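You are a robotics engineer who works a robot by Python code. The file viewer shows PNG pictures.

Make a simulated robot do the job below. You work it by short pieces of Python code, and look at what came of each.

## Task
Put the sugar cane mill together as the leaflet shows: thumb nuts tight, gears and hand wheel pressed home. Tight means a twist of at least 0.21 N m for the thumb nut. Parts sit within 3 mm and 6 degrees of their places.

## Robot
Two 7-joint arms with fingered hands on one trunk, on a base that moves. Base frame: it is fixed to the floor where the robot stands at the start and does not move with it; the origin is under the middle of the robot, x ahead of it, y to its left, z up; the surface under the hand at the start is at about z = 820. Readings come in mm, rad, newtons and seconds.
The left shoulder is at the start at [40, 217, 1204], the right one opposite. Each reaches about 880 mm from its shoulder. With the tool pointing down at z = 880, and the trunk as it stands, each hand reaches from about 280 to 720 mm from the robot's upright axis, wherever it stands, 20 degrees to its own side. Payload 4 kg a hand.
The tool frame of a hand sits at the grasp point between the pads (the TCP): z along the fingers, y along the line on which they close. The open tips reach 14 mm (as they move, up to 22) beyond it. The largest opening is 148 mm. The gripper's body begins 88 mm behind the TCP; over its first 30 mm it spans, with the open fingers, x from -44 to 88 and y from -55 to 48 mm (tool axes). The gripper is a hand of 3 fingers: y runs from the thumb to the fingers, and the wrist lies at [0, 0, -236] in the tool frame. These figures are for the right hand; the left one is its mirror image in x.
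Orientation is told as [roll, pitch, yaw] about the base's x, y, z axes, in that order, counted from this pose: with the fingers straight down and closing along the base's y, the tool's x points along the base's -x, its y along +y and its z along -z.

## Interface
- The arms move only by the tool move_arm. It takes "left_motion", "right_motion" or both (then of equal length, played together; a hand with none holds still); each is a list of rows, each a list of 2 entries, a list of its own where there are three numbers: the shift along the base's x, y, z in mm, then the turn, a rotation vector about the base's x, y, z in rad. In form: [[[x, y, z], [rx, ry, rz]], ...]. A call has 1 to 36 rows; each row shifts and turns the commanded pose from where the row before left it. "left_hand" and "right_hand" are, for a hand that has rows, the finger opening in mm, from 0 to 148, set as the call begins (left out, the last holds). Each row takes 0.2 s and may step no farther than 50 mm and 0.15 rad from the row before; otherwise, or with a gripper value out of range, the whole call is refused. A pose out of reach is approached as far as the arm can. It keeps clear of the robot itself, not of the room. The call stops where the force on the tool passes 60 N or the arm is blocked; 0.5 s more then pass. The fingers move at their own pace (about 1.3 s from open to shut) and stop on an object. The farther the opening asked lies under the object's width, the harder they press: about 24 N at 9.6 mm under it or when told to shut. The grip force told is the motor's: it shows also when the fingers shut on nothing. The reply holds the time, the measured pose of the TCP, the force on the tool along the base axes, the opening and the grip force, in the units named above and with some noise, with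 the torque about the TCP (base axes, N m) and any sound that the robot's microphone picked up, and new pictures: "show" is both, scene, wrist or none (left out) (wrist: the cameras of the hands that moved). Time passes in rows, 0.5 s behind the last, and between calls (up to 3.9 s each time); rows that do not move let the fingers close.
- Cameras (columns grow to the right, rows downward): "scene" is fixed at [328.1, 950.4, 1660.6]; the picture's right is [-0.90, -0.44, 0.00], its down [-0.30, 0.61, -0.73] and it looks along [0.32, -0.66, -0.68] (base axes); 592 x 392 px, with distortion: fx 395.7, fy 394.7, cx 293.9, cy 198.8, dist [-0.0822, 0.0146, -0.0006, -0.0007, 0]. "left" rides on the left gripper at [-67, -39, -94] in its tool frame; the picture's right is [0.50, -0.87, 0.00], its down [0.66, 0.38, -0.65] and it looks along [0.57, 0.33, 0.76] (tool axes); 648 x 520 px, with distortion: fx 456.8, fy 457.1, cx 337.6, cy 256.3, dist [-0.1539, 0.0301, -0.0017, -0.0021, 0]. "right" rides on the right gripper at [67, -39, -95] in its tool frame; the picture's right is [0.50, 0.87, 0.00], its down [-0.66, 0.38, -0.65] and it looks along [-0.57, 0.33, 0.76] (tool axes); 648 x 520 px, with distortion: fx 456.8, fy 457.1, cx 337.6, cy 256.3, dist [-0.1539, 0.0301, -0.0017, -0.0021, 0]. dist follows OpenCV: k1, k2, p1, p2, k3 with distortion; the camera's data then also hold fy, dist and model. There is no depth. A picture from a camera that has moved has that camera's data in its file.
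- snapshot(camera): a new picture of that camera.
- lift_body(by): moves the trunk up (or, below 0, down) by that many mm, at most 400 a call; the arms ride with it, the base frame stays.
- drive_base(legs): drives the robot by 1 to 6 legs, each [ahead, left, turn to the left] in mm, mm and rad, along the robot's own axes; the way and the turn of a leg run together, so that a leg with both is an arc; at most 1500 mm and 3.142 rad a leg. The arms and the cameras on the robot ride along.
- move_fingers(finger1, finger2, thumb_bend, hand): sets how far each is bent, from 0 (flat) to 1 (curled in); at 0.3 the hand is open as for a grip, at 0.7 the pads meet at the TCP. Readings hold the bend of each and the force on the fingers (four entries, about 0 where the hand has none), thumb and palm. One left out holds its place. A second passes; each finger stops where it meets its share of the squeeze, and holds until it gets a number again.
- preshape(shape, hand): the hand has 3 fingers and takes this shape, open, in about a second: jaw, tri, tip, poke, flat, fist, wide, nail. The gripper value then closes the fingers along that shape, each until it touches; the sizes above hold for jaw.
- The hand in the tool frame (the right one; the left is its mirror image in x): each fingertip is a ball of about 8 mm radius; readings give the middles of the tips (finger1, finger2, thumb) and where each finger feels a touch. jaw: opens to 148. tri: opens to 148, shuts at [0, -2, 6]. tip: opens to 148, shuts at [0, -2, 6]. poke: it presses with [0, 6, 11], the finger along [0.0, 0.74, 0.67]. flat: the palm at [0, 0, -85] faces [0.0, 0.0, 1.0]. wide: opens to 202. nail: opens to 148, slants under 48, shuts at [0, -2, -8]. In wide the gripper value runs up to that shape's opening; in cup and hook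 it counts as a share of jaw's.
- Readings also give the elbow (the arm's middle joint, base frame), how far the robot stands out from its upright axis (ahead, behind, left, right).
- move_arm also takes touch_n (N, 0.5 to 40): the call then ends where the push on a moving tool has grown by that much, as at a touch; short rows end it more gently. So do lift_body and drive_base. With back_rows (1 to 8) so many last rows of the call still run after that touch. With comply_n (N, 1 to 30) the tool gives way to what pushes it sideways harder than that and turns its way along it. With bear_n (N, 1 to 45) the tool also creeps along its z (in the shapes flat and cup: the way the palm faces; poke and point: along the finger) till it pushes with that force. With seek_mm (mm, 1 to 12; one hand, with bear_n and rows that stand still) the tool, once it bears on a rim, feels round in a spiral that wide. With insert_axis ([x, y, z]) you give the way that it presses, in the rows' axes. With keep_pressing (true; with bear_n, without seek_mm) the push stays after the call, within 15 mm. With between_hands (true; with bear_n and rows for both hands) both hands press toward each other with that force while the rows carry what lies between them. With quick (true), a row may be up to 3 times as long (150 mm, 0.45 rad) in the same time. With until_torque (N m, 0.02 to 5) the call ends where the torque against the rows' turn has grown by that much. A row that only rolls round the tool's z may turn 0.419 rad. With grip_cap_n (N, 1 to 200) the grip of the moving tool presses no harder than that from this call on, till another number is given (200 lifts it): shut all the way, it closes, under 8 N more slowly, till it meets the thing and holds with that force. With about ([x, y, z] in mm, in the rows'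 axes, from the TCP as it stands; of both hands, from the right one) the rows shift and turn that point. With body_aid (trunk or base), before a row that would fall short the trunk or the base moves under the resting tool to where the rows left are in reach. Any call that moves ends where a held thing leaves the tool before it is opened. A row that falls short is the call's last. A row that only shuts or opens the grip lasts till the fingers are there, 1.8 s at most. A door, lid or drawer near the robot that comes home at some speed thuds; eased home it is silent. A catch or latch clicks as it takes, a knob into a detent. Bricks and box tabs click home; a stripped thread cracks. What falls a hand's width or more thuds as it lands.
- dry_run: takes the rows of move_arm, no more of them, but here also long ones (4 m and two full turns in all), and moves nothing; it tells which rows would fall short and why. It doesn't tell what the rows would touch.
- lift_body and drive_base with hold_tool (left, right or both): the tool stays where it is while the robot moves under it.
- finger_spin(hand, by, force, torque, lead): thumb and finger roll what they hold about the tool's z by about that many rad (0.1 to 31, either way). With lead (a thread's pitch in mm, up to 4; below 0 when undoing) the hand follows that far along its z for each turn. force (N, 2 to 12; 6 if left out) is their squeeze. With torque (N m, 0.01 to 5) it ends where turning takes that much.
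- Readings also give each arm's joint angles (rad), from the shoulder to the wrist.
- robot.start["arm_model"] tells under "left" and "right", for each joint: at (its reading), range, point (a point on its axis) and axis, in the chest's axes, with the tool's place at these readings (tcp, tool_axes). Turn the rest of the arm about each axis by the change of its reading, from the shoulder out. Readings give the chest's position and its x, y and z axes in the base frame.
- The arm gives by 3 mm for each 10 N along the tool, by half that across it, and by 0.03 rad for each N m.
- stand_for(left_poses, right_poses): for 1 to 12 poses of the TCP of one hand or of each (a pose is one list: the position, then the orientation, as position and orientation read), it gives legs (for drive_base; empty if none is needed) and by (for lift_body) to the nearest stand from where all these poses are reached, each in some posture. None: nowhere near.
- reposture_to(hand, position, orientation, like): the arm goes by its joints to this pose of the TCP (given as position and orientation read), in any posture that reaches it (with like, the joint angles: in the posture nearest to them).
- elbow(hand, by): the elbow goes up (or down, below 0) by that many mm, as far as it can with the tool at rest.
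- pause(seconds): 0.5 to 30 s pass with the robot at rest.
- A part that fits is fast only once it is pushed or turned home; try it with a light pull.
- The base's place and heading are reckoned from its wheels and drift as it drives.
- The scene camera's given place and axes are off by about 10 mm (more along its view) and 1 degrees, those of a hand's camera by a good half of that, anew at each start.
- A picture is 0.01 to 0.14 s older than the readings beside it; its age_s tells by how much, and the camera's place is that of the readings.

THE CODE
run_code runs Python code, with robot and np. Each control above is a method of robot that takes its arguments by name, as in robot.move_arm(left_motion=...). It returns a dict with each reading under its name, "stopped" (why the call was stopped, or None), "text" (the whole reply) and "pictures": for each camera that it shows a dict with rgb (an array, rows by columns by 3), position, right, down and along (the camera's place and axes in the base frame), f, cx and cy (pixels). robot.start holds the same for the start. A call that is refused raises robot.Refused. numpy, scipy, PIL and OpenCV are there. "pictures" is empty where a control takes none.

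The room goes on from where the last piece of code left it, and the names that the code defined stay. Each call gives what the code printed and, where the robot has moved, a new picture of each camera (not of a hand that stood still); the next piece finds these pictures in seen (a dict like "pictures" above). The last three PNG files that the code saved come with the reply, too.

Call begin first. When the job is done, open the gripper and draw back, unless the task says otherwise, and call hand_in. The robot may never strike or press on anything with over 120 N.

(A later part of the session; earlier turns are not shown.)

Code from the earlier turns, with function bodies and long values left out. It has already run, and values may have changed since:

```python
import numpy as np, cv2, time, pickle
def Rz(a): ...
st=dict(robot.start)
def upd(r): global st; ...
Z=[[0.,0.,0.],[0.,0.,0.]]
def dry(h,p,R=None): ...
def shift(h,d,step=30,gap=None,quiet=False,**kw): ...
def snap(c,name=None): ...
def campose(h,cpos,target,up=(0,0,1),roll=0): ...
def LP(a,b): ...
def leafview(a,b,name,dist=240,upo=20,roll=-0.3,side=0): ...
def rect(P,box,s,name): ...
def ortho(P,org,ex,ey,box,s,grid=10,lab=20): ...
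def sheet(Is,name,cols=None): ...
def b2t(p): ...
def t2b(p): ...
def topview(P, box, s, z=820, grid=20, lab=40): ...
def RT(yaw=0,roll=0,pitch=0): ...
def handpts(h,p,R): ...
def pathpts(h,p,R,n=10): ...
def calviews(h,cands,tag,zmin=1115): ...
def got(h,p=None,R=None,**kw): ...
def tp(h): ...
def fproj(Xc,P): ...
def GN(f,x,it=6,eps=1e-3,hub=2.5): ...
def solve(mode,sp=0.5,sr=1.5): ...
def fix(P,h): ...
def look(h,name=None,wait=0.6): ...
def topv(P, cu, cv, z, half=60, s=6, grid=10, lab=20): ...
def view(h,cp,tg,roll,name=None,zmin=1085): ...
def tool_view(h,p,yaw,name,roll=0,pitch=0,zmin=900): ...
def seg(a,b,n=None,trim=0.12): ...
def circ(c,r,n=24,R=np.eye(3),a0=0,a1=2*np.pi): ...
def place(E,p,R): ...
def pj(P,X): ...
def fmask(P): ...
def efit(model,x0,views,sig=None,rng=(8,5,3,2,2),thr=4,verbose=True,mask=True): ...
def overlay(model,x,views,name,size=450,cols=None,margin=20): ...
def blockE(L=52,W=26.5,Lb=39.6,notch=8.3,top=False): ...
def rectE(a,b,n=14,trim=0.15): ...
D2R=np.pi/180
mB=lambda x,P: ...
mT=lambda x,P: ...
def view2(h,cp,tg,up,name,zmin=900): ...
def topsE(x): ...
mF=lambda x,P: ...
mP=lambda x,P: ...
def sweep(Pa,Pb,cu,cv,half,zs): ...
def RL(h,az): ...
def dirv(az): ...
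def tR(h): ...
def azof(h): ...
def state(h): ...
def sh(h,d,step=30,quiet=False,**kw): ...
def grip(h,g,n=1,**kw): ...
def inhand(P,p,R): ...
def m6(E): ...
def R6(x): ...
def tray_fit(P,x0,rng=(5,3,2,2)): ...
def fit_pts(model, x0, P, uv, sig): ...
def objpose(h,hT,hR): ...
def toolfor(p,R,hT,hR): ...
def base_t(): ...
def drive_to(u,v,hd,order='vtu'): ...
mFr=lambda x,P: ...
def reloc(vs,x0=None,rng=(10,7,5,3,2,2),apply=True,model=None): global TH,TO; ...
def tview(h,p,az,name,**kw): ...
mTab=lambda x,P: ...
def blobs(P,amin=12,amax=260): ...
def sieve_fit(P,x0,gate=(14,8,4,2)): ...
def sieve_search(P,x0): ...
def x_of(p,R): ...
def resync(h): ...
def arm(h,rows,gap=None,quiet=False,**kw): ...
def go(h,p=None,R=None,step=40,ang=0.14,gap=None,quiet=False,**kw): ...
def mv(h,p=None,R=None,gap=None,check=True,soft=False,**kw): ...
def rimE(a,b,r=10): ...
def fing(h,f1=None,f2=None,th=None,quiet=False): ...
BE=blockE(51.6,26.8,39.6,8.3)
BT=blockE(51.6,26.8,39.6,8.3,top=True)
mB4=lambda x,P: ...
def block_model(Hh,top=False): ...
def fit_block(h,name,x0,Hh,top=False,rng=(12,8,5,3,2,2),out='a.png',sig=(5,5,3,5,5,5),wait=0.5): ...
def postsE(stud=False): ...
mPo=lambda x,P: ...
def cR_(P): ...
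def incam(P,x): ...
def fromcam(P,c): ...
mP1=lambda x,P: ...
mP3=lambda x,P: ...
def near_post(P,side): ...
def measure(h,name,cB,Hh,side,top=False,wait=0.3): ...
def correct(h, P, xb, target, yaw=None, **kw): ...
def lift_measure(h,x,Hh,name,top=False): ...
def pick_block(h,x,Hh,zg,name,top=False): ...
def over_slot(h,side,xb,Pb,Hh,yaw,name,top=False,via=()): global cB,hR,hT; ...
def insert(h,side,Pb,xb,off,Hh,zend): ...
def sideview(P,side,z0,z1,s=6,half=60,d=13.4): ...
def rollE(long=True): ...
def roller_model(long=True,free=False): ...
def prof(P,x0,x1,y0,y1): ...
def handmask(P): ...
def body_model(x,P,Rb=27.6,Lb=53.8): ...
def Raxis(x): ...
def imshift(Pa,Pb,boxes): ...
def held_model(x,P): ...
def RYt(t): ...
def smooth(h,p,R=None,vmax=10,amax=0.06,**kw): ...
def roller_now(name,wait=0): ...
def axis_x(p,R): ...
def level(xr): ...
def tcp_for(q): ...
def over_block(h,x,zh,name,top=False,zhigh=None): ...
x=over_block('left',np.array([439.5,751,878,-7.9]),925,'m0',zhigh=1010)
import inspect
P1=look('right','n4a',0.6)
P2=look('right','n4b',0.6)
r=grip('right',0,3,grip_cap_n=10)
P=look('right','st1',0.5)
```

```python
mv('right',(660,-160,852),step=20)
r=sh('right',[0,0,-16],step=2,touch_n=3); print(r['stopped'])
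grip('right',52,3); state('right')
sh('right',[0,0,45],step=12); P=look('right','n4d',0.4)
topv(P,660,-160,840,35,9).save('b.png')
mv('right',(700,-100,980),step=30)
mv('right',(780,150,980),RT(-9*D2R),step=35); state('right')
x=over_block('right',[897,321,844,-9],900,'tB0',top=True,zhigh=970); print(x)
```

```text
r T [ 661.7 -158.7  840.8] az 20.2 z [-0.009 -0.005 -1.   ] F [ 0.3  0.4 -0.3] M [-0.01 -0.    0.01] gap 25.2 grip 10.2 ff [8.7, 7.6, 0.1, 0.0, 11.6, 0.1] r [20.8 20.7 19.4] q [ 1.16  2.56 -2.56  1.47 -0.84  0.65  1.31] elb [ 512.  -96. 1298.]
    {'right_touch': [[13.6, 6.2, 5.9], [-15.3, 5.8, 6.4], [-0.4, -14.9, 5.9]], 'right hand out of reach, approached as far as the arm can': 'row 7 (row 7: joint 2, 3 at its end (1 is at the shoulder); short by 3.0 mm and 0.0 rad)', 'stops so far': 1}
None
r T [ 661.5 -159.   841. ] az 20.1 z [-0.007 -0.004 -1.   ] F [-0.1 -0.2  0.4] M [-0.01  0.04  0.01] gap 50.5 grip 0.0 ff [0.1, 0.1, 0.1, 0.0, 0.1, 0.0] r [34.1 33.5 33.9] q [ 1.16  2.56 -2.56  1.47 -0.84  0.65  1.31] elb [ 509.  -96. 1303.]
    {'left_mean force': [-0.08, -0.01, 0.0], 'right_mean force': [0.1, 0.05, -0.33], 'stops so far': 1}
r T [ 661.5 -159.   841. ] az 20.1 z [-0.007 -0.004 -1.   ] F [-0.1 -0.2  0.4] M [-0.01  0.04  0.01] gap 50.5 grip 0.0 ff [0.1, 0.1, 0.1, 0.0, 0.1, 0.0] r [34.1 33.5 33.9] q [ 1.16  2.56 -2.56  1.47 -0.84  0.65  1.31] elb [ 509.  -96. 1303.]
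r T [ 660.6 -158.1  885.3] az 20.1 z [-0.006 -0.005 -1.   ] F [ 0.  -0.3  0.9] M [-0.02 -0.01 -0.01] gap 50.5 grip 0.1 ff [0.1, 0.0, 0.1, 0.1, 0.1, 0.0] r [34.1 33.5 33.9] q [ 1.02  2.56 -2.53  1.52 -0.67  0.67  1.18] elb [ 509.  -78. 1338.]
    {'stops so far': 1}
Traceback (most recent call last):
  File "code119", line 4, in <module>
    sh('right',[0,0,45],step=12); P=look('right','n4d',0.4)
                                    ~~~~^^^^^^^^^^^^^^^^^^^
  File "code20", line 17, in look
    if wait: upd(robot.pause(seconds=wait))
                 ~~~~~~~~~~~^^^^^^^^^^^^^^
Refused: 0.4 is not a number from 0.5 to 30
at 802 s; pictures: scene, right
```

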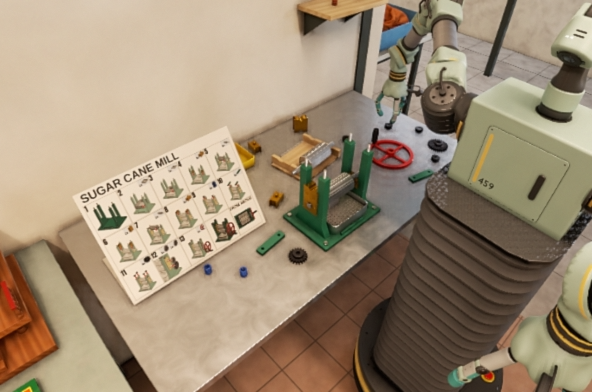

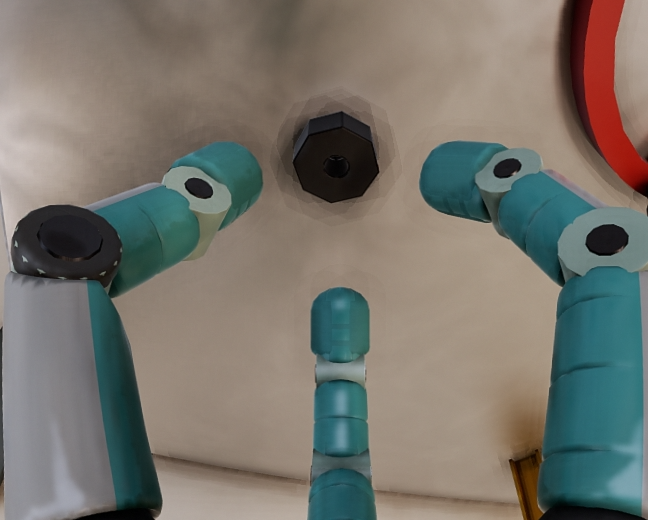

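```python
resync('right')
P=look('right','n4d',0.5)
topv(P,660,-160,840,35,9).save('b.png')
mv('right',(700,-100,980),RL('right',20),step=30)
mv('right',(780,150,980),RT(-9*D2R),step=35); state('right')
x=over_block('right',[897,321,844,-9],900,'tB0',top=True,zhigh=970); print(x)
```

```text
r T [780.5 150.5 978. ] az 20.7 z [ 0.003  0.005 -1.   ] F [-0.2  0.2  0.7] M [ 0.04  0.01 -0.02] gap 50.5 grip 0.1 ff [0.1, 0.0, 0.1, 0.0, 0.1, 0.1] r [34.1 33.5 33.9] q [ 0.22  2.3  -1.66  1.67 -0.43  0.74  1.65] elb [ 591.  133. 1422.]
r T [901.5 335.4 899.8] az 20.9 z [ 0.  0. -1.] F [-0.3 -0.   1. ] M [ 0.02 -0.01 -0.01] gap 45.7 grip 0.1 ff [0.1, 0.0, 0.1, 0.0, 0.0, 0.0] r [18.8 19.4 49.4] q [-0.64  1.84 -0.63  0.79 -0.65  1.21  1.76] elb [ 661.  249. 1259.]
fit [896.2  316.19 844.62  -8.27] n [58] med 0.24 sd [0.09 0.04 0.19 0.12]
[896.204 316.193 844.624  -8.274]
at 813 s; pictures: scene, right, b.png, a.png
```

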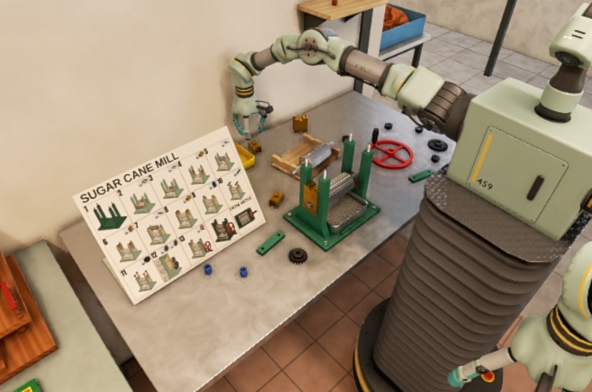

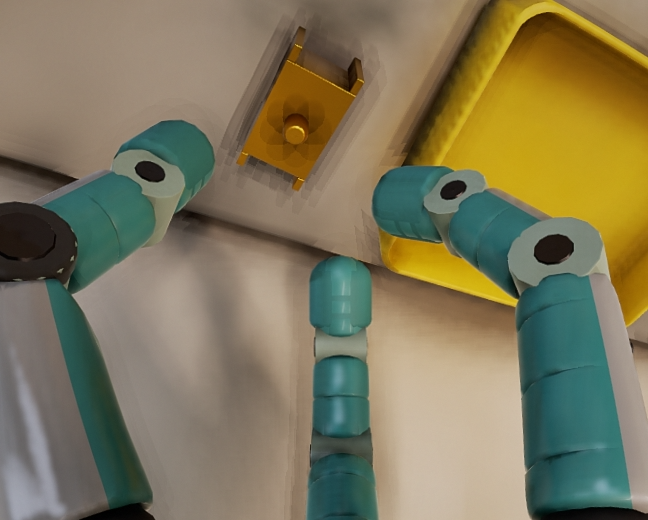

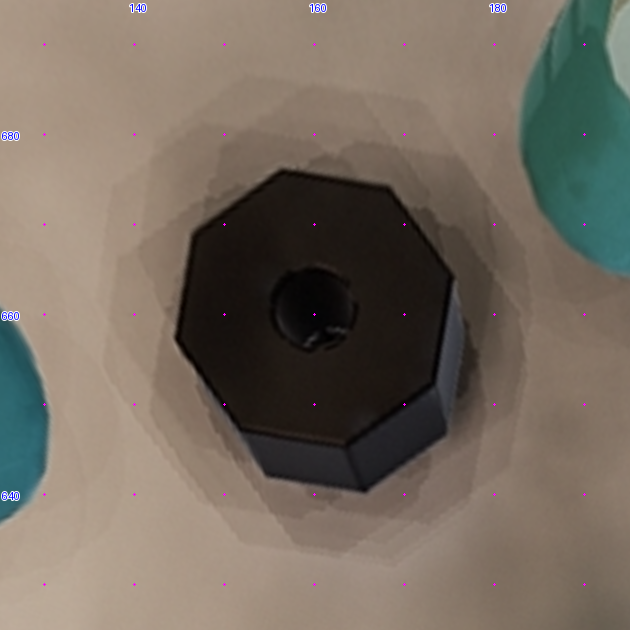

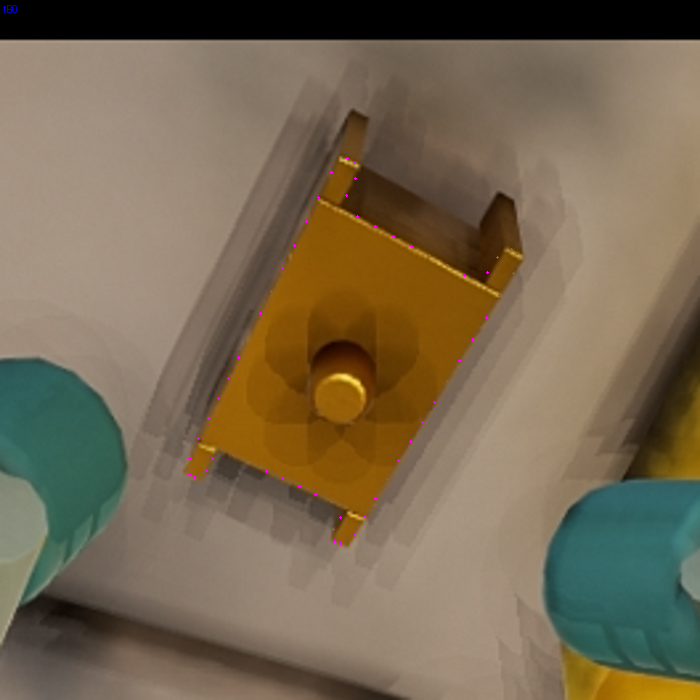

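```python
arm('right',[Z],grip_cap_n=200,quiet=True)
xb,Pb=pick_block('right',x,24.5,845,'tB1',top=True); print(xb)
```

```text
r T [898.6 332.5 845.7] az 21.7 z [-0.003  0.    -1.   ] F [-0.8 -0.2  0.1] M [ 0.01 -0.01 -0.01] gap 45.7 grip 0.0 ff [0.0, 0.0, 0.0, 0.0, 0.0, 0.1] r [18.8 19.4 49.4] q [-1.    1.75 -0.23  0.72 -0.7   1.16  1.78] elb [ 663.  249. 1213.]
r T [897.1 330.4 846.2] az 21.7 z [-0.002  0.001 -1.   ] F [1.1 0.5 0.6] M [ 0.    0.04 -0.02] gap 25.8 grip 18.3 ff [9.2, 9.1, 0.1, 0.0, 17.5, 0.0] r [19.6 21.5 24.5] q [-0.97  1.75 -0.26  0.73 -0.7   1.15  1.78] elb [ 664.  245. 1216.]
   bend [0.63, 0.63, 0.66] tips [[15.0, 12.6, 7.4], [-17.0, 13.2, 6.7], [0.4, -24.5, 9.9]] [[15.9, 8.3, 5.9], [-17.2, 7.8, 5.0], [-0.3, -19.2, 10.2]]
fit [895.58 323.85 845.96  -8.05   0.16  -0.29] n [68] med 0.28 sd [0.13 0.06 0.2  0.11 0.29 0.21]
fit [896.2  321.24 860.45  -7.79   1.8   -1.86] n [71] med 0.26 sd [0.12 0.06 0.18 0.1  0.3  0.23]
r T [899.4 327.2 860.7] az 21.5 z [-0.001  0.001 -1.   ] F [-0.3 -0.4 -2.2] M [ 0.   -0.01  0.  ] gap 25.8 grip 17.4 ff [8.4, 9.0, 0.0, 0.0, 17.7, 0.1] r [21.1 20.2 25.2] q [-0.79  1.77 -0.45  0.77 -0.69  1.15  1.78] elb [ 663.  244. 1231.]
[[17.0, 12.5, 7.2], [-15.6, 12.9, 6.1], [0.6, -25.2, 11.2]]
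[896.202 321.241 860.451  -7.786   1.802  -1.855]
at 822 s; pictures: scene, right, b.png, a.png
```

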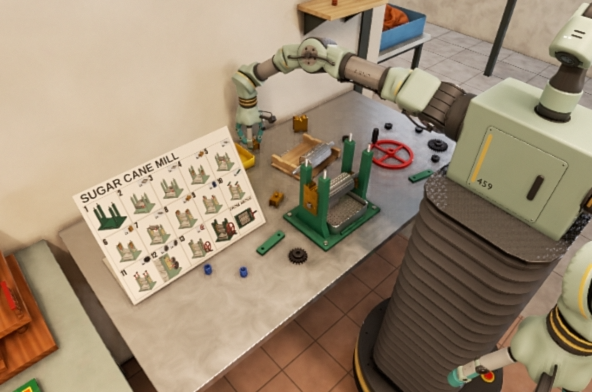

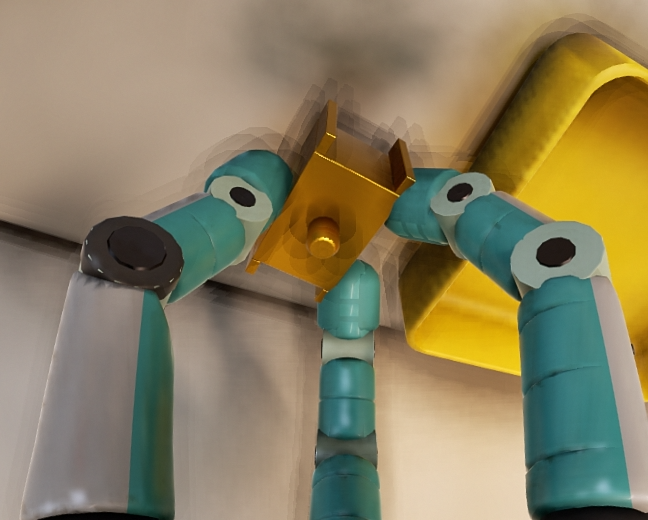

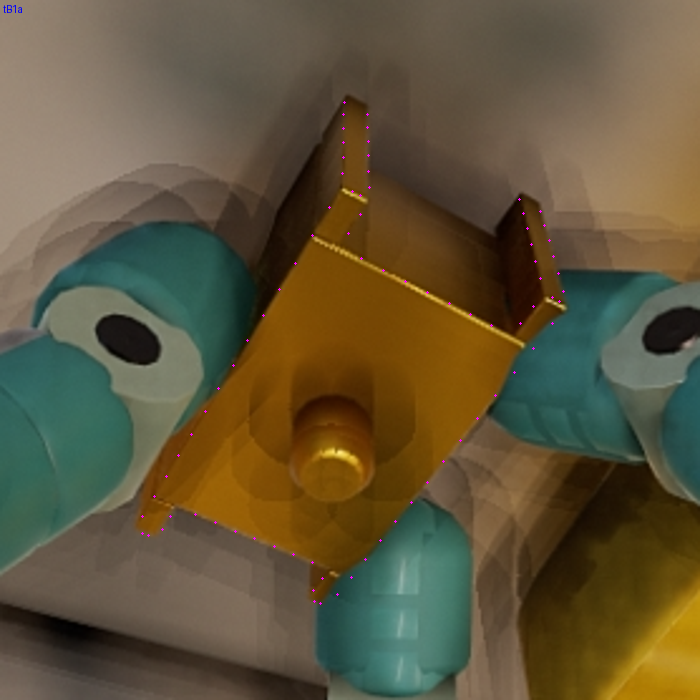

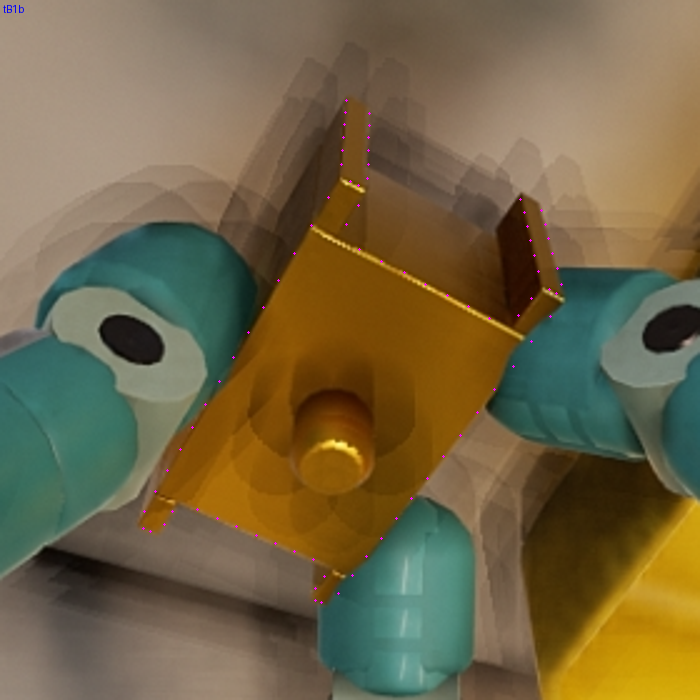

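```python
hT,hR=inhand(Pb,xb[:3],R6(xb)); cB=incam(Pb,xb)
mv('right',(880,310,960),step=20)
mv('right',(720,170,980),step=35); state('right')
p,R=toolfor(np.array([585,110,844.5]),Rz(0),hT,hR); print(p,dry('right',t2b(p),R)['text'][:300])
mv('right',p+[0,0,90],R,step=30); state('right')
P=look('right','st2',0.5)
topv(P,620,110,820,(100,130),4,grid=20,lab=40).save('a.png')
```

```text
r T [718.8 170.4 980.7] az 21.6 z [-0.002  0.001 -1.   ] F [-0.9 -0.6 -2.9] M [ 0.02 -0.   -0.03] gap 25.9 grip 17.5 ff [8.4, 9.1, 0.1, 0.1, 17.6, 0.0] r [21.1 19.2 25.2] q [ 0.13  2.4  -1.61  1.95 -0.37  0.53  1.73] elb [ 571.  151. 1458.]
[587.377 116.358 844.457] every row is in reach
right fingertips at the last pose, as now bent (base frame): [[579.0, -97.0, 837.0], [609.0, -109.0, 837.0], [580.0, -137.0, 834.0]]
r T [587.1 117.5 934.2] az 29.6 z [-0.028 -0.035 -0.999] F [-0.8  0.6 -2.5] M [ 0.02 -0.04  0.02] gap 25.9 grip 18.0 ff [8.4, 9.1, 0.0, 0.0, 17.5, 0.0] r [21.1 19.2 25.2] q [ 0.16  2.39 -1.85  2.4  -0.36 -0.    1.71] elb [ 570.  136. 1449.]
at 829 s; pictures: scene, right, a.png
```

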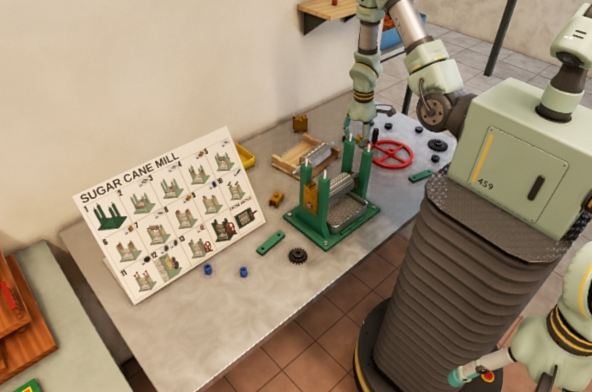

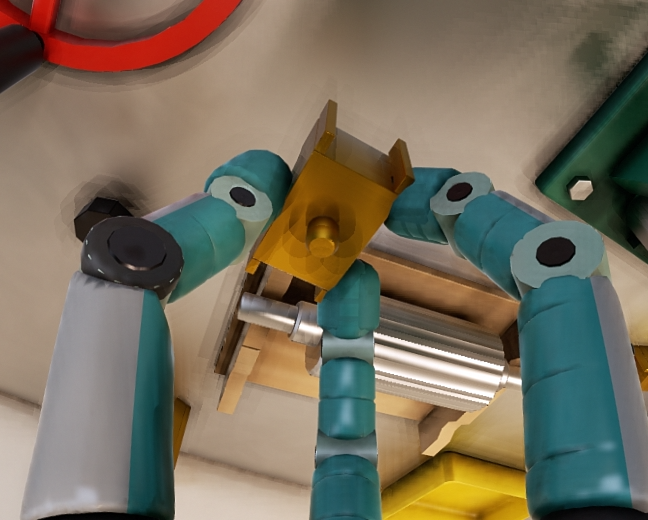

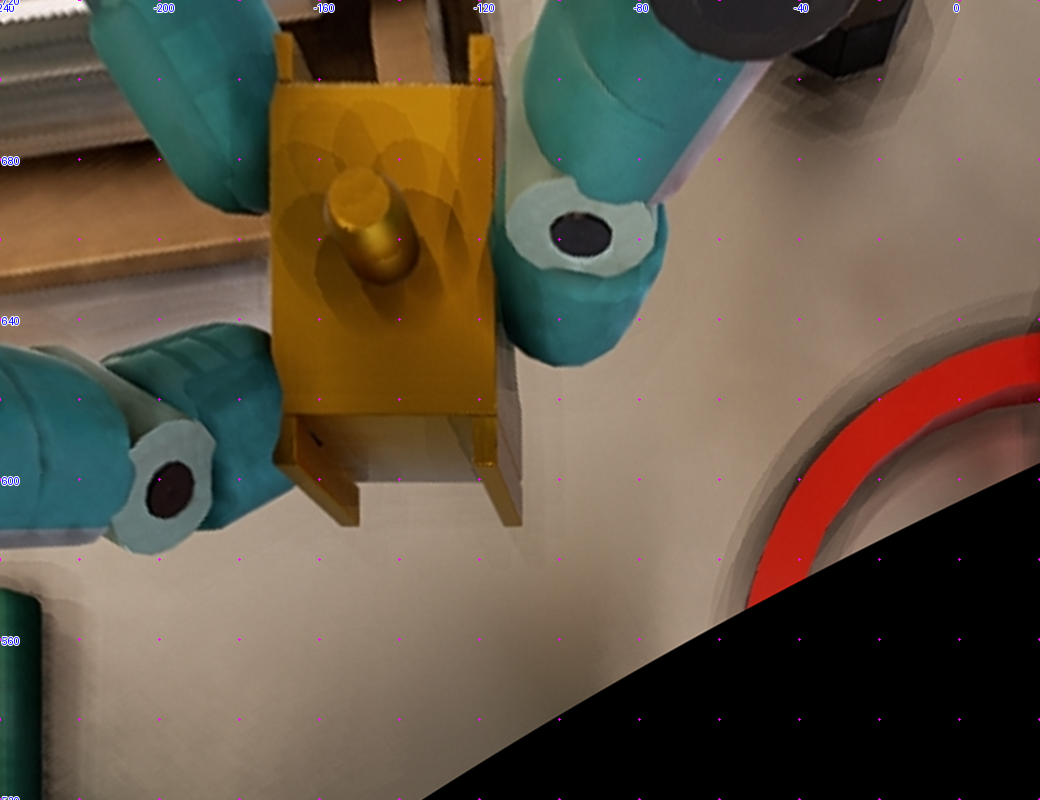

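```python
mv('right',p+[0,0,12],R,step=15,touch_n=6)
r=sh('right',[0,0,-15],step=1.5,touch_n=3.5); print(r['stopped'])
fing('right',th=0.64); fing('right',0.56,0.56,0.56)
sh('right',[0,0,55],step=10,touch_n=5)
P=look('right','tB2',0.5); m=lambda x,P: place(BT,x[:3],Rz(x[3]*D2R))
xtB=efit(m,[585,110,844.5,0],[P],sig=[5,5,0.3,5],rng=(14,8,5,3,2)); overlay(m,xtB,[P],'b.png',600,margin=60)
mv('right',(640,130,980),RL('right',40),step=30); state('right')
print(dry('right',t2b((870,113,930)),RT(60*D2R))['text'][:300])
```

```text
r T [588.7 116.2 846.8] az 29.6 z [-0.026 -0.037 -0.999] F [-0.2 -0.2 -1.5] M [-0.02 -0.01  0.  ] gap 25.8 grip 17.0 ff [8.4, 9.0, 0.1, 0.1, 17.9, 0.1] r [21.1 19.2 25.2] q [ 0.15  2.09 -1.88  2.31 -0.32 -0.26  1.84] elb [ 631.  149. 1359.]
    {'right_touch': [[17.1, 7.3, 7.0], [-16.1, 7.2, 6.1], [-0.1, -19.8, 9.8]], 'stops so far': 1, 'stopped in row 9 (right hand)': "the force on the tool changed by as much as was asked; the commanded pose now lies on the row's line, as far along as the tool got"}
stopped in row 9 (right hand): the force on the tool changed by as much as was asked; the commanded pose now lies on the row's line, as far along as the tool got
r T [588.8 116.2 847.2] az 29.6 z [-0.028 -0.034 -0.999] F [-0.9 -1.7  0.4] M [-0.04  0.01 -0.01] gap 35.0 grip 0.3 ff [0.0, 0.0, 0.0, 0.0, 0.7, 0.0] r [22.5 22.6 31.4] q [ 0.15  2.09 -1.88  2.31 -0.32 -0.26  1.84] elb [ 631.  150. 1356.]
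   bend [0.62, 0.63, 0.62] tips [[15.7, 16.1, 6.9], [-15.9, 16.0, 5.4], [-0.4, -31.4, 9.8]] [None, None, [0.1, -23.8, 10.4]]
r T [588.6 116.2 846.8] az 29.6 z [-0.028 -0.034 -0.999] F [ 0.5  0.1 -0.9] M [ 0.02  0.02 -0.01] gap 45.4 grip 0.0 ff [0.0, 0.0, 0.0, 0.1, 0.0, 0.0] r [34.4 32.7 35.5] q [ 0.16  2.09 -1.89  2.31 -0.32 -0.26  1.84] elb [ 633.  148. 1360.]
   bend [0.56, 0.56, 0.56] tips [[30.1, 16.7, 6.7], [-28.3, 16.3, 6.3], [-0.2, -35.5, 7.3]] None
r T [586.7 116.  901.8] az 29.6 z [-0.028 -0.034 -0.999] F [-0.3  0.5 -0.3] M [ 0.01 -0.02  0.02] gap 44.8 grip 0.1 ff [0.1, 0.0, 0.1, 0.0, 0.0, 0.0] r [34.4 32.7 35.3] q [ 0.15  2.28 -1.87  2.38 -0.37 -0.11  1.78] elb [ 595.  142. 1416.]
    {'stops so far': 1}
fit [587.86 106.93 845.03  -0.61] n [58] med 0.24 sd [0.1  0.05 0.21 0.13]
r T [639.7 130.  980.5] az 39.6 z [ 0.001 -0.002 -1.   ] F [-0.   0.1 -0.3] M [-0.01  0.03 -0.01] gap 44.8 grip 0.1 ff [0.1, 0.0, 0.1, 0.1, 0.0, 0.1] r [34.4 32.7 35.3] q [ 0.23  2.52 -1.76  2.24 -0.51  0.32  1.55] elb [ 536.  117. 1479.]
every row is in reach
right fingertips at the last pose, as now bent (base frame): [[815.0, -229.0, 924.0], [862.0, -192.0, 924.0], [871.0, -251.0, 924.0]]
at 842 s; pictures: scene, right, b.png
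```

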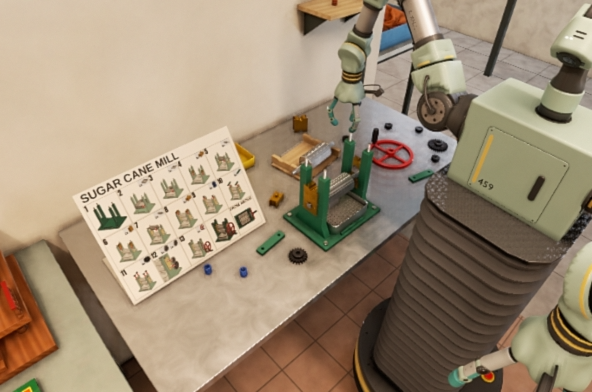

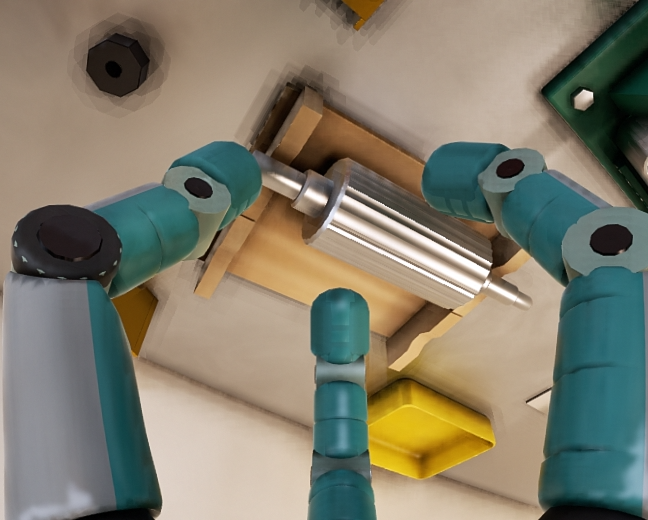

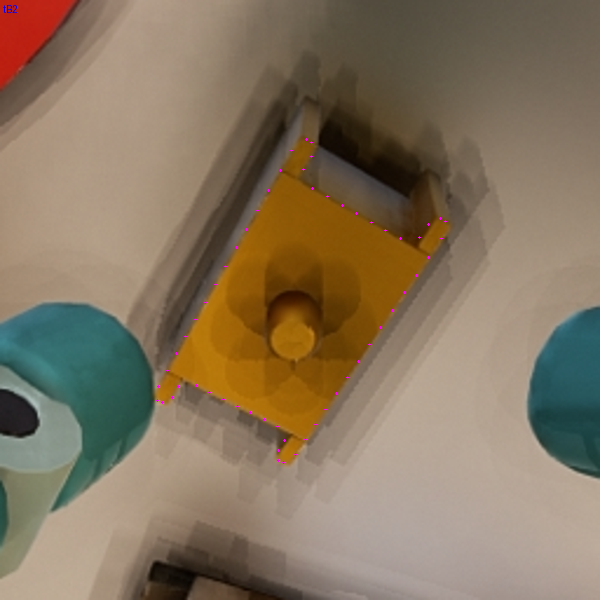

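```python
mv('right',(760,190,950),RT(60*D2R),gap=60,step=30); fing('right',0.64,0.64,0.48,quiet=True); state('right')
mv('right',(835,150,915),step=20); state('right')
mv('right',(868,116,915),step=12,touch_n=5); state('right')
m=lambda x,P: place(BE,x[:3],Rz(x[3]*D2R))
P=look('right','m2_0'); x=efit(m,[883,106,877.9,60],[P],sig=[5,5,0.3,5],rng=(20,14,8,5,3,2)); overlay(m,x,[P],'a.png',700,margin=60)
```

```text
r T [758.8 190.7 949.3] az 89.8 z [-0.007  0.003 -1.   ] F [ 0.9 -0.9 -0.2] M [-0.01  0.01  0.  ] gap 45.7 grip 0.1 ff [0.0, 0.1, 0.1, 0.1, 0.1, 0.0] r [19.7 19.  47.5] q [ 0.38  2.26 -1.57  1.77 -0.87  0.71  0.91] elb [ 596.  107. 1402.]
r T [834.3 149.6 915.1] az 90.2 z [-0.002  0.002 -1.   ] F [0.1 0.3 0.3] M [-0.01 -0.    0.03] gap 45.3 grip 0.1 ff [0.1, 0.0, 0.0, 0.0, 0.1, 0.1] r [19.7 19.  47.5] q [ 0.55  2.1  -1.75  1.39 -0.82  0.88  0.61] elb [ 629.   95. 1333.]
r T [868.  116.2 914.7] az 90.2 z [-0.     0.004 -1.   ] F [-0.   0.1  0.2] M [ 0.   -0.01 -0.03] gap 45.3 grip 0.1 ff [0.0, 0.0, 0.0, 0.0, 0.1, 0.1] r [19.7 19.  47.5] q [ 0.66  2.04 -1.87  1.17 -0.78  1.02  0.41] elb [ 637.   86. 1312.]
fit [881.72 106.51 879.04  60.5 ] n [71] med 0.27 sd [0.04 0.1  0.17 0.1 ]
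at 849 s; pictures: scene, right, a.png
```

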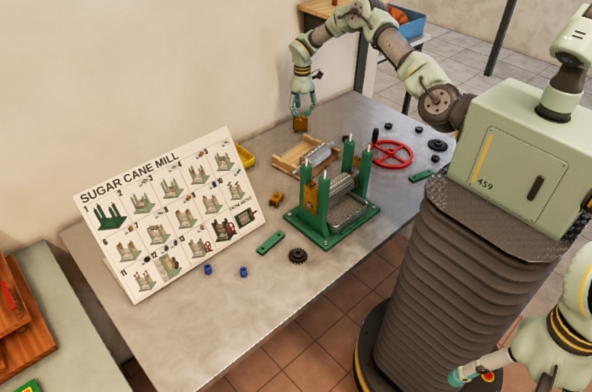

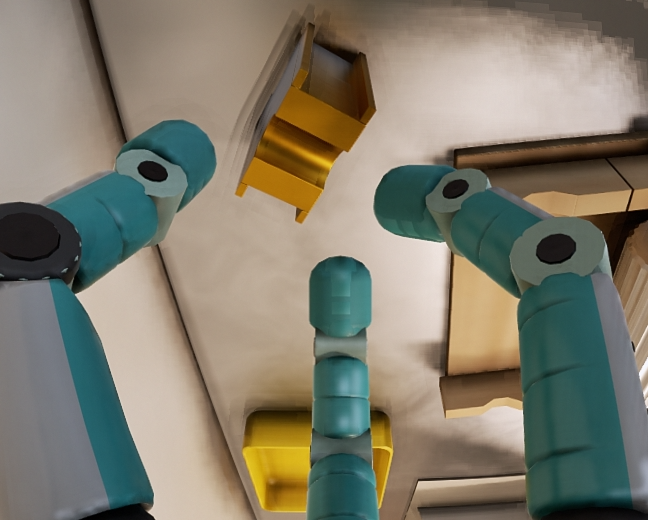

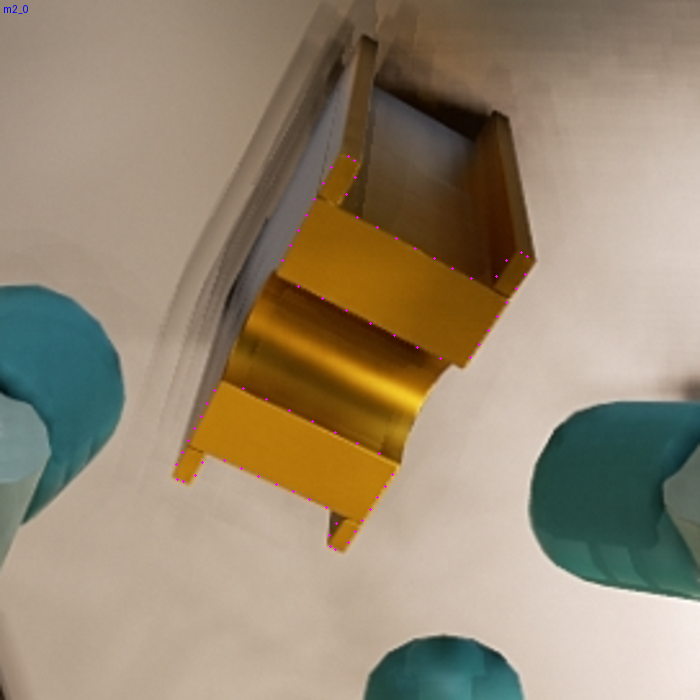

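```python
xb,Pb=pick_block('right',x,58,870.5,'m2'); print(xb)
```

```text
r T [868.4 113.8 870.3] az 90.2 z [ 0.001  0.003 -1.   ] F [-0.4 -0.7  0.3] M [0.03 0.01 0.01] gap 45.3 grip 0.1 ff [0.1, 0.0, 0.1, 0.0, 0.0, 0.1] r [19.7 19.  47.5] q [ 0.75  1.96 -2.01  1.11 -0.71  0.95  0.4 ] elb [ 648.   94. 1280.]
r T [870.8 112.8 870.7] az 90.4 z [ 0.003  0.003 -1.   ] F [0.  0.2 1. ] M [-0.11  0.01  0.03] gap 26.1 grip 17.6 ff [9.0, 8.8, 0.0, 0.0, 17.4, 0.0] r [21.9 21.5 24.3] q [ 0.76  1.96 -2.02  1.1  -0.71  0.96  0.39] elb [ 649.   98. 1279.]
   bend [0.63, 0.63, 0.65] tips [[17.2, 13.6, 7.2], [-17.1, 13.1, 5.3], [0.3, -24.3, 10.1]] [[16.6, 8.2, 7.0], [-16.9, 8.2, 5.7], [-0.3, -18.5, 10.3]]
fit [876.36 108.85 879.53  60.95   0.57   0.9 ] n [85] med 0.25 sd [0.03 0.11 0.14 0.09 0.16 0.1 ]
fit [877.89 107.11 893.35  60.92   1.75   1.69] n [88] med 0.27 sd [0.03 0.1  0.13 0.09 0.16 0.09]
r T [870.7 113.1 885.2] az 90.1 z [ 0.001  0.006 -1.   ] F [ 0.3  0.9 -5.7] M [0.01 0.05 0.  ] gap 26.0 grip 17.6 ff [8.4, 9.0, 0.1, 0.0, 17.8, 0.0] r [20.7 20.2 26.3] q [ 0.75  1.99 -1.97  1.12 -0.76  0.98  0.41] elb [ 643.   92. 1287.]
[[17.3, 11.3, 7.1], [-16.5, 11.7, 6.1], [0.3, -26.3, 9.7]]
[877.891 107.111 893.354  60.92    1.749   1.691]
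at 857 s; pictures: scene, right, b.png, a.png
```

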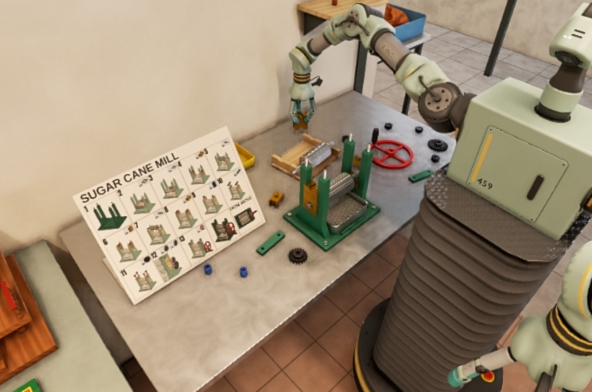

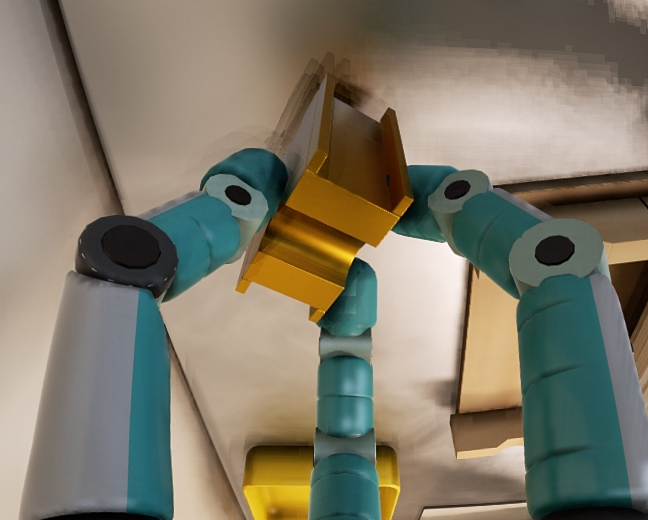

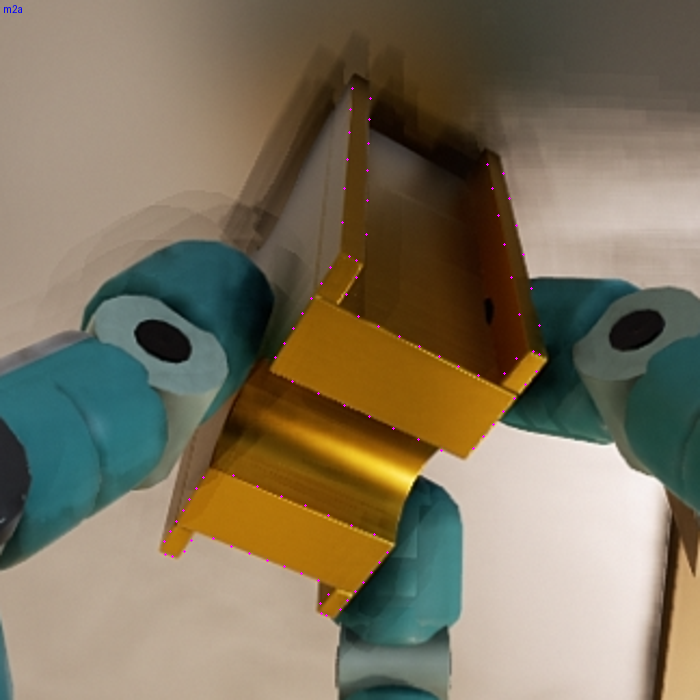

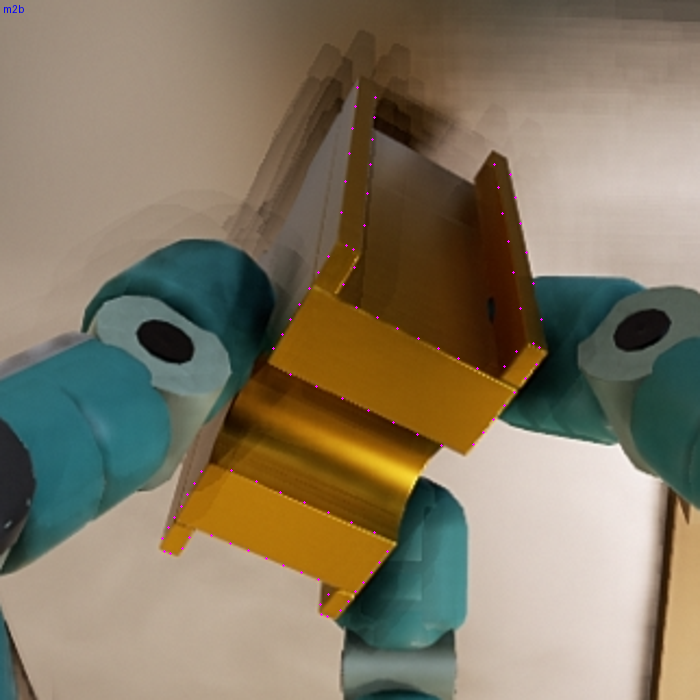

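```python
hT,hR=inhand(Pb,xb[:3],R6(xb)); cB=incam(Pb,xb)
smooth('right',(860,130,925),vmax=12)
smooth('right',(790,170,965),vmax=20)
smooth('right',(700,90,985),vmax=25); state('right')
def drive_h(u,v,hd,order,hold):
    u0,v0,h0=base_t(); legs=[]; h=h0
    for o in order:
        if o=='t':
            if abs(hd-h)>0.3: legs.append([0.,0.,float((hd-h)*D2R)]); h=hd
        else:
            d=np.array([u-u0,0,0]) if o=='u' else np.array([0,v-v0,0]); d=d@Rz(h*D2R)
            if np.linalg.norm(d)>2: legs.append([float(d[0]),float(d[1]),0.])
    r=upd(robot.drive_base(legs=legs,hold_tool=hold)); print(np.round(legs,2).tolist(),r['stopped'],np.round(base_t(),1)); return r
r=drive_h(25,235,88,'uv','right'); state('right')
r=drive_h(25,235,20,'t','right'); state('right'); state('left')
```

```text
r T [702.3  89.7 985.7] az 90.1 z [ 0.001  0.006 -1.   ] F [ 0.5 -1.3 -4.9] M [0.02 0.04 0.  ] gap 26.0 grip 17.6 ff [8.3, 9.0, 0.1, 0.0, 17.7, 0.1] r [20.7 20.2 26. ] q [ 0.52  2.52 -1.82  1.97 -0.88  0.66  0.73] elb [ 536.   41. 1444.]
[[-1.77, 58.14, 0.0], [75.79, 2.31, 0.0]] None [ 26.  233.8  88.3]
r T [701.2  87.  984.8] az 90.1 z [ 0.     0.007 -1.   ] F [ 0.   0.  -4.8] M [0.07 0.02 0.02] gap 25.9 grip 17.4 ff [8.2, 9.1, 0.0, 0.0, 17.6, 0.1] r [20.7 20.2 26. ] q [ 0.71  2.48 -1.96  1.62 -0.89  0.92  0.41] elb [ 485.   74. 1402.]
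[[0.0, 0.0, -1.19]] None [ 25.1 234.3  19.7]
r T [700.2  83.1 985.1] az 89.7 z [ 0.001  0.008 -1.   ] F [ 0.7 -0.5 -5.2] M [ 0.03  0.   -0.04] gap 25.6 grip 17.5 ff [8.4, 9.0, 0.0, 0.0, 17.7, 0.0] r [20.7 20.2 26. ] q [-1.05  2.55  0.51  1.24 -1.2   1.28  0.75] elb [ 465.  -38. 1335.]
l T [ 396.3  594.  1130.2] az -150.6 z [-0.003  0.002 -1.   ] F [ 0.1 -0.7 -0.5] M [ 0.01 -0.01 -0.01] gap 147.8 grip 0.1 ff [0.0, 0.0, 0.1, 0.0, 0.1, 0.0] r [81.9 81.9 81.9] q [ 2.1   0.73 -1.8   1.79 -1.82  1.98 -0.5 ] elb [ 156.  745. 1344.]
at 876 s; pictures: scene, right, left
```

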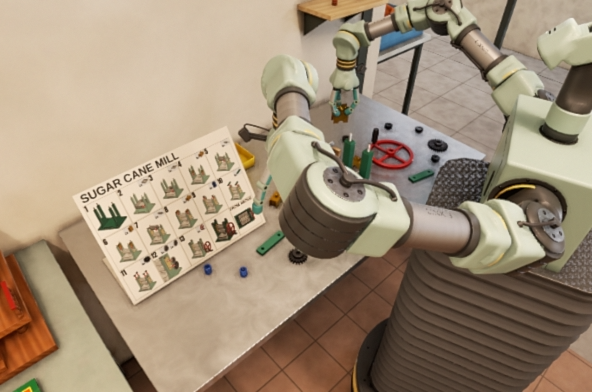

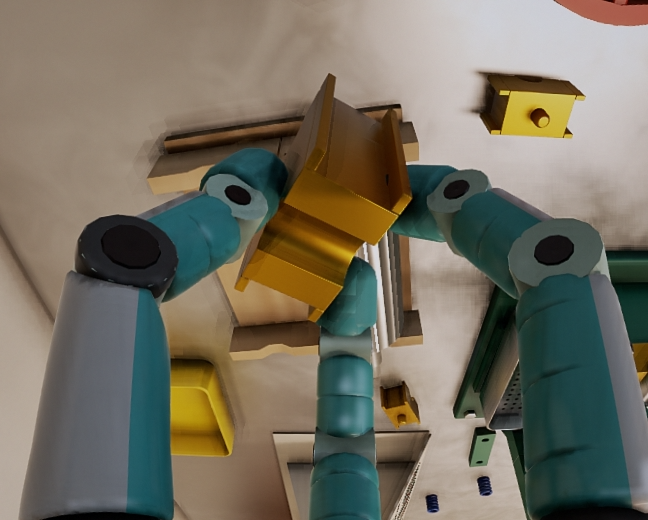

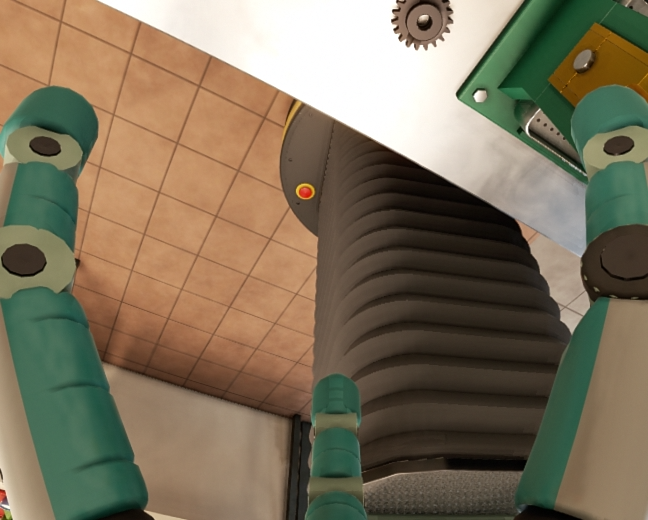

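```python
r=drive_h(72,235,20,'u','right'); resync('left'); resync('right'); state('right')
r=upd(robot.elbow(hand='right',by=-120)); state('right'); print(r['stopped'])
print([(j['range']) for j in robot.start['arm_model']['right']['joints']] if 'joints' in robot.start['arm_model']['right'] else robot.start['arm_model']['right'].keys())
```

```text
[[44.17, -15.84, 0.0]] None [ 73.  234.1  19.4]
r T [699.   81.1 986.6] az 89.5 z [ 0.003  0.007 -1.   ] F [ 0.2 -0.7 -5.2] M [-0.02  0.01 -0.01] gap 25.6 grip 17.8 ff [8.3, 9.0, 0.0, 0.0, 17.6, 0.1] r [20.7 20.2 26. ] q [-0.94  2.5   0.46  1.51 -1.24  1.17  0.94] elb [ 495.  -69. 1359.]
r T [700.6  82.  985.6] az 89.6 z [ 0.002  0.005 -1.   ] F [ 0.8 -0.2 -4.6] M [0.   0.02 0.02] gap 25.6 grip 17.5 ff [8.3, 9.2, 0.1, 0.0, 17.7, 0.0] r [20.7 20.2 26. ] q [-1.13  2.33  0.89  1.51 -1.66  1.48  0.98] elb [ 501. -108. 1304.]
None
dict_keys(['at', 'range', 'point', 'axis', 'slides', 'tcp', 'tool_axes'])
at 879 s; pictures: scene, left
```

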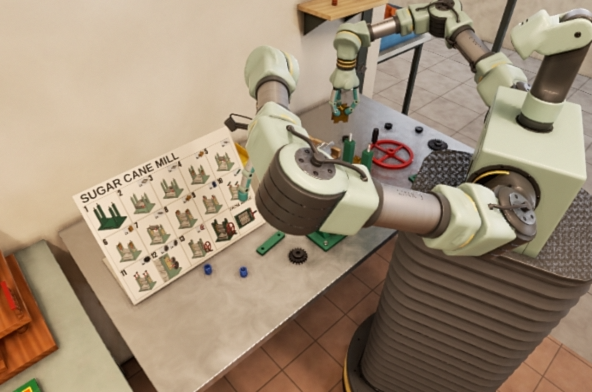

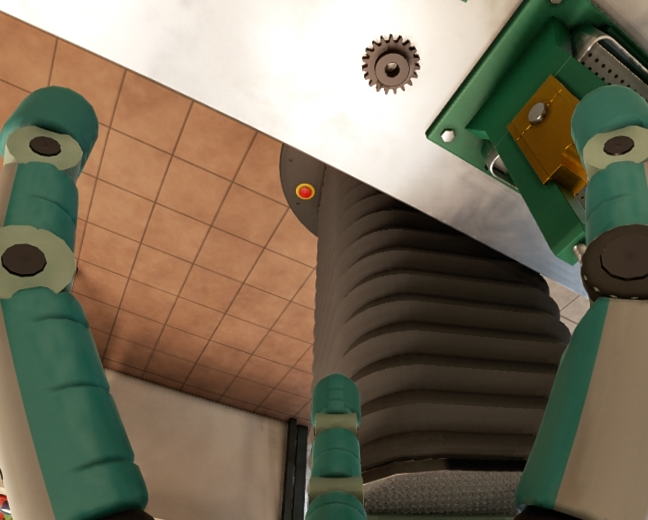

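```python
am=robot.start['arm_model']['right']; print(am['range']); print(am['at']); print(am['point']); print(am['axis'])
resync('right')
for p,psi in [((520,120,1130),150),((480,255,1115),180),((480,255,975),180),((480,430,1080),180)]:
    print(p,dry('right',t2b(p),RT(psi*D2R))['text'][:260])
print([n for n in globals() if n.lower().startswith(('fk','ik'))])
```

```text
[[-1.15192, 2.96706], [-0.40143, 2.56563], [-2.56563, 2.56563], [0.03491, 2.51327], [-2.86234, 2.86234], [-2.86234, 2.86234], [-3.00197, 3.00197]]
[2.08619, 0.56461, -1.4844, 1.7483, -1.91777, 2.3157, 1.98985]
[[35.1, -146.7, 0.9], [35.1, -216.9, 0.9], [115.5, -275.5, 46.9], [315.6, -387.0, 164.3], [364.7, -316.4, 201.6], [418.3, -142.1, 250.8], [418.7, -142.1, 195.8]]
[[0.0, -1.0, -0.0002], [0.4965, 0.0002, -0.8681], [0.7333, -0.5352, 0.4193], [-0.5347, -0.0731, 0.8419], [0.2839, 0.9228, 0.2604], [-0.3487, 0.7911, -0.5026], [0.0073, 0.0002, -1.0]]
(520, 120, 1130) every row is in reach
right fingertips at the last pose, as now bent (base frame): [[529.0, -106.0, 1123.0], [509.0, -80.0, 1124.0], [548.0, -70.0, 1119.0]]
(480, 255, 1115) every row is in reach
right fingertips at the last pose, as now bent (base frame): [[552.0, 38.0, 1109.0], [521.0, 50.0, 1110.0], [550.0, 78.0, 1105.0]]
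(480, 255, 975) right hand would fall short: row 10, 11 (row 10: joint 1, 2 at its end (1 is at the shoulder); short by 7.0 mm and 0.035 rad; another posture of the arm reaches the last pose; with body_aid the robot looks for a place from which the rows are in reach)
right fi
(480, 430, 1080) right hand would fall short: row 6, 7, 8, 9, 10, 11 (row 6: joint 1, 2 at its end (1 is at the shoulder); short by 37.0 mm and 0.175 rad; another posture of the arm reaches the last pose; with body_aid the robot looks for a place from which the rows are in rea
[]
at 879 s; pictures: scene
```

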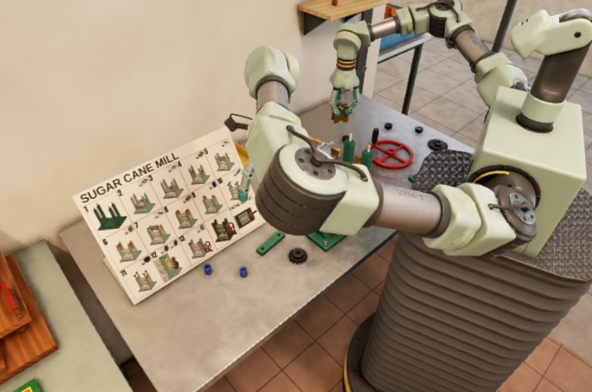

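```python
P=look('right','m2e',0.5); mB=block_model(58)
xb=efit(mB,fromcam(P,cB),[P],sig=(5,5,3,5,5,5),rng=(8,5,3,2,2)); hT,hR=inhand(P,xb[:3],R6(xb)); cB=incam(P,xb)
for psi in (100,130,160):
    p,R=toolfor(np.array([470,105,878.]),Rz(psi*D2R),hT,hR); print(psi,p,dry('right',t2b(p),R)['text'][:200])
```

```text
fit [707.47  75.21 993.74  60.6    2.26   2.28] n [94] med 0.27 sd [0.03 0.1  0.13 0.08 0.15 0.09]
100 [460.559 106.183 869.113] every row is in reach
right fingertips at the last pose, as now bent (base frame): [[452.0, -90.0, 862.0], [460.0, -58.0, 863.0], [492.0, -82.0, 860.0]]
130 [461.233 101.304 869.113] every row is in reach
right fingertips at the last pose, as now bent (base frame): [[460.0, -100.0, 863.0], [450.0, -69.0, 863.0], [490.0, -73.0, 861.0]]
160 [464.255  97.416 869.113] every row is in reach
right fingertips at the last pose, as now bent (base frame): [[472.0, -106.0, 863.0], [448.0, -83.0, 864.0], [485.0, -67.0, 861.0]]
at 880 s; pictures: scene
```

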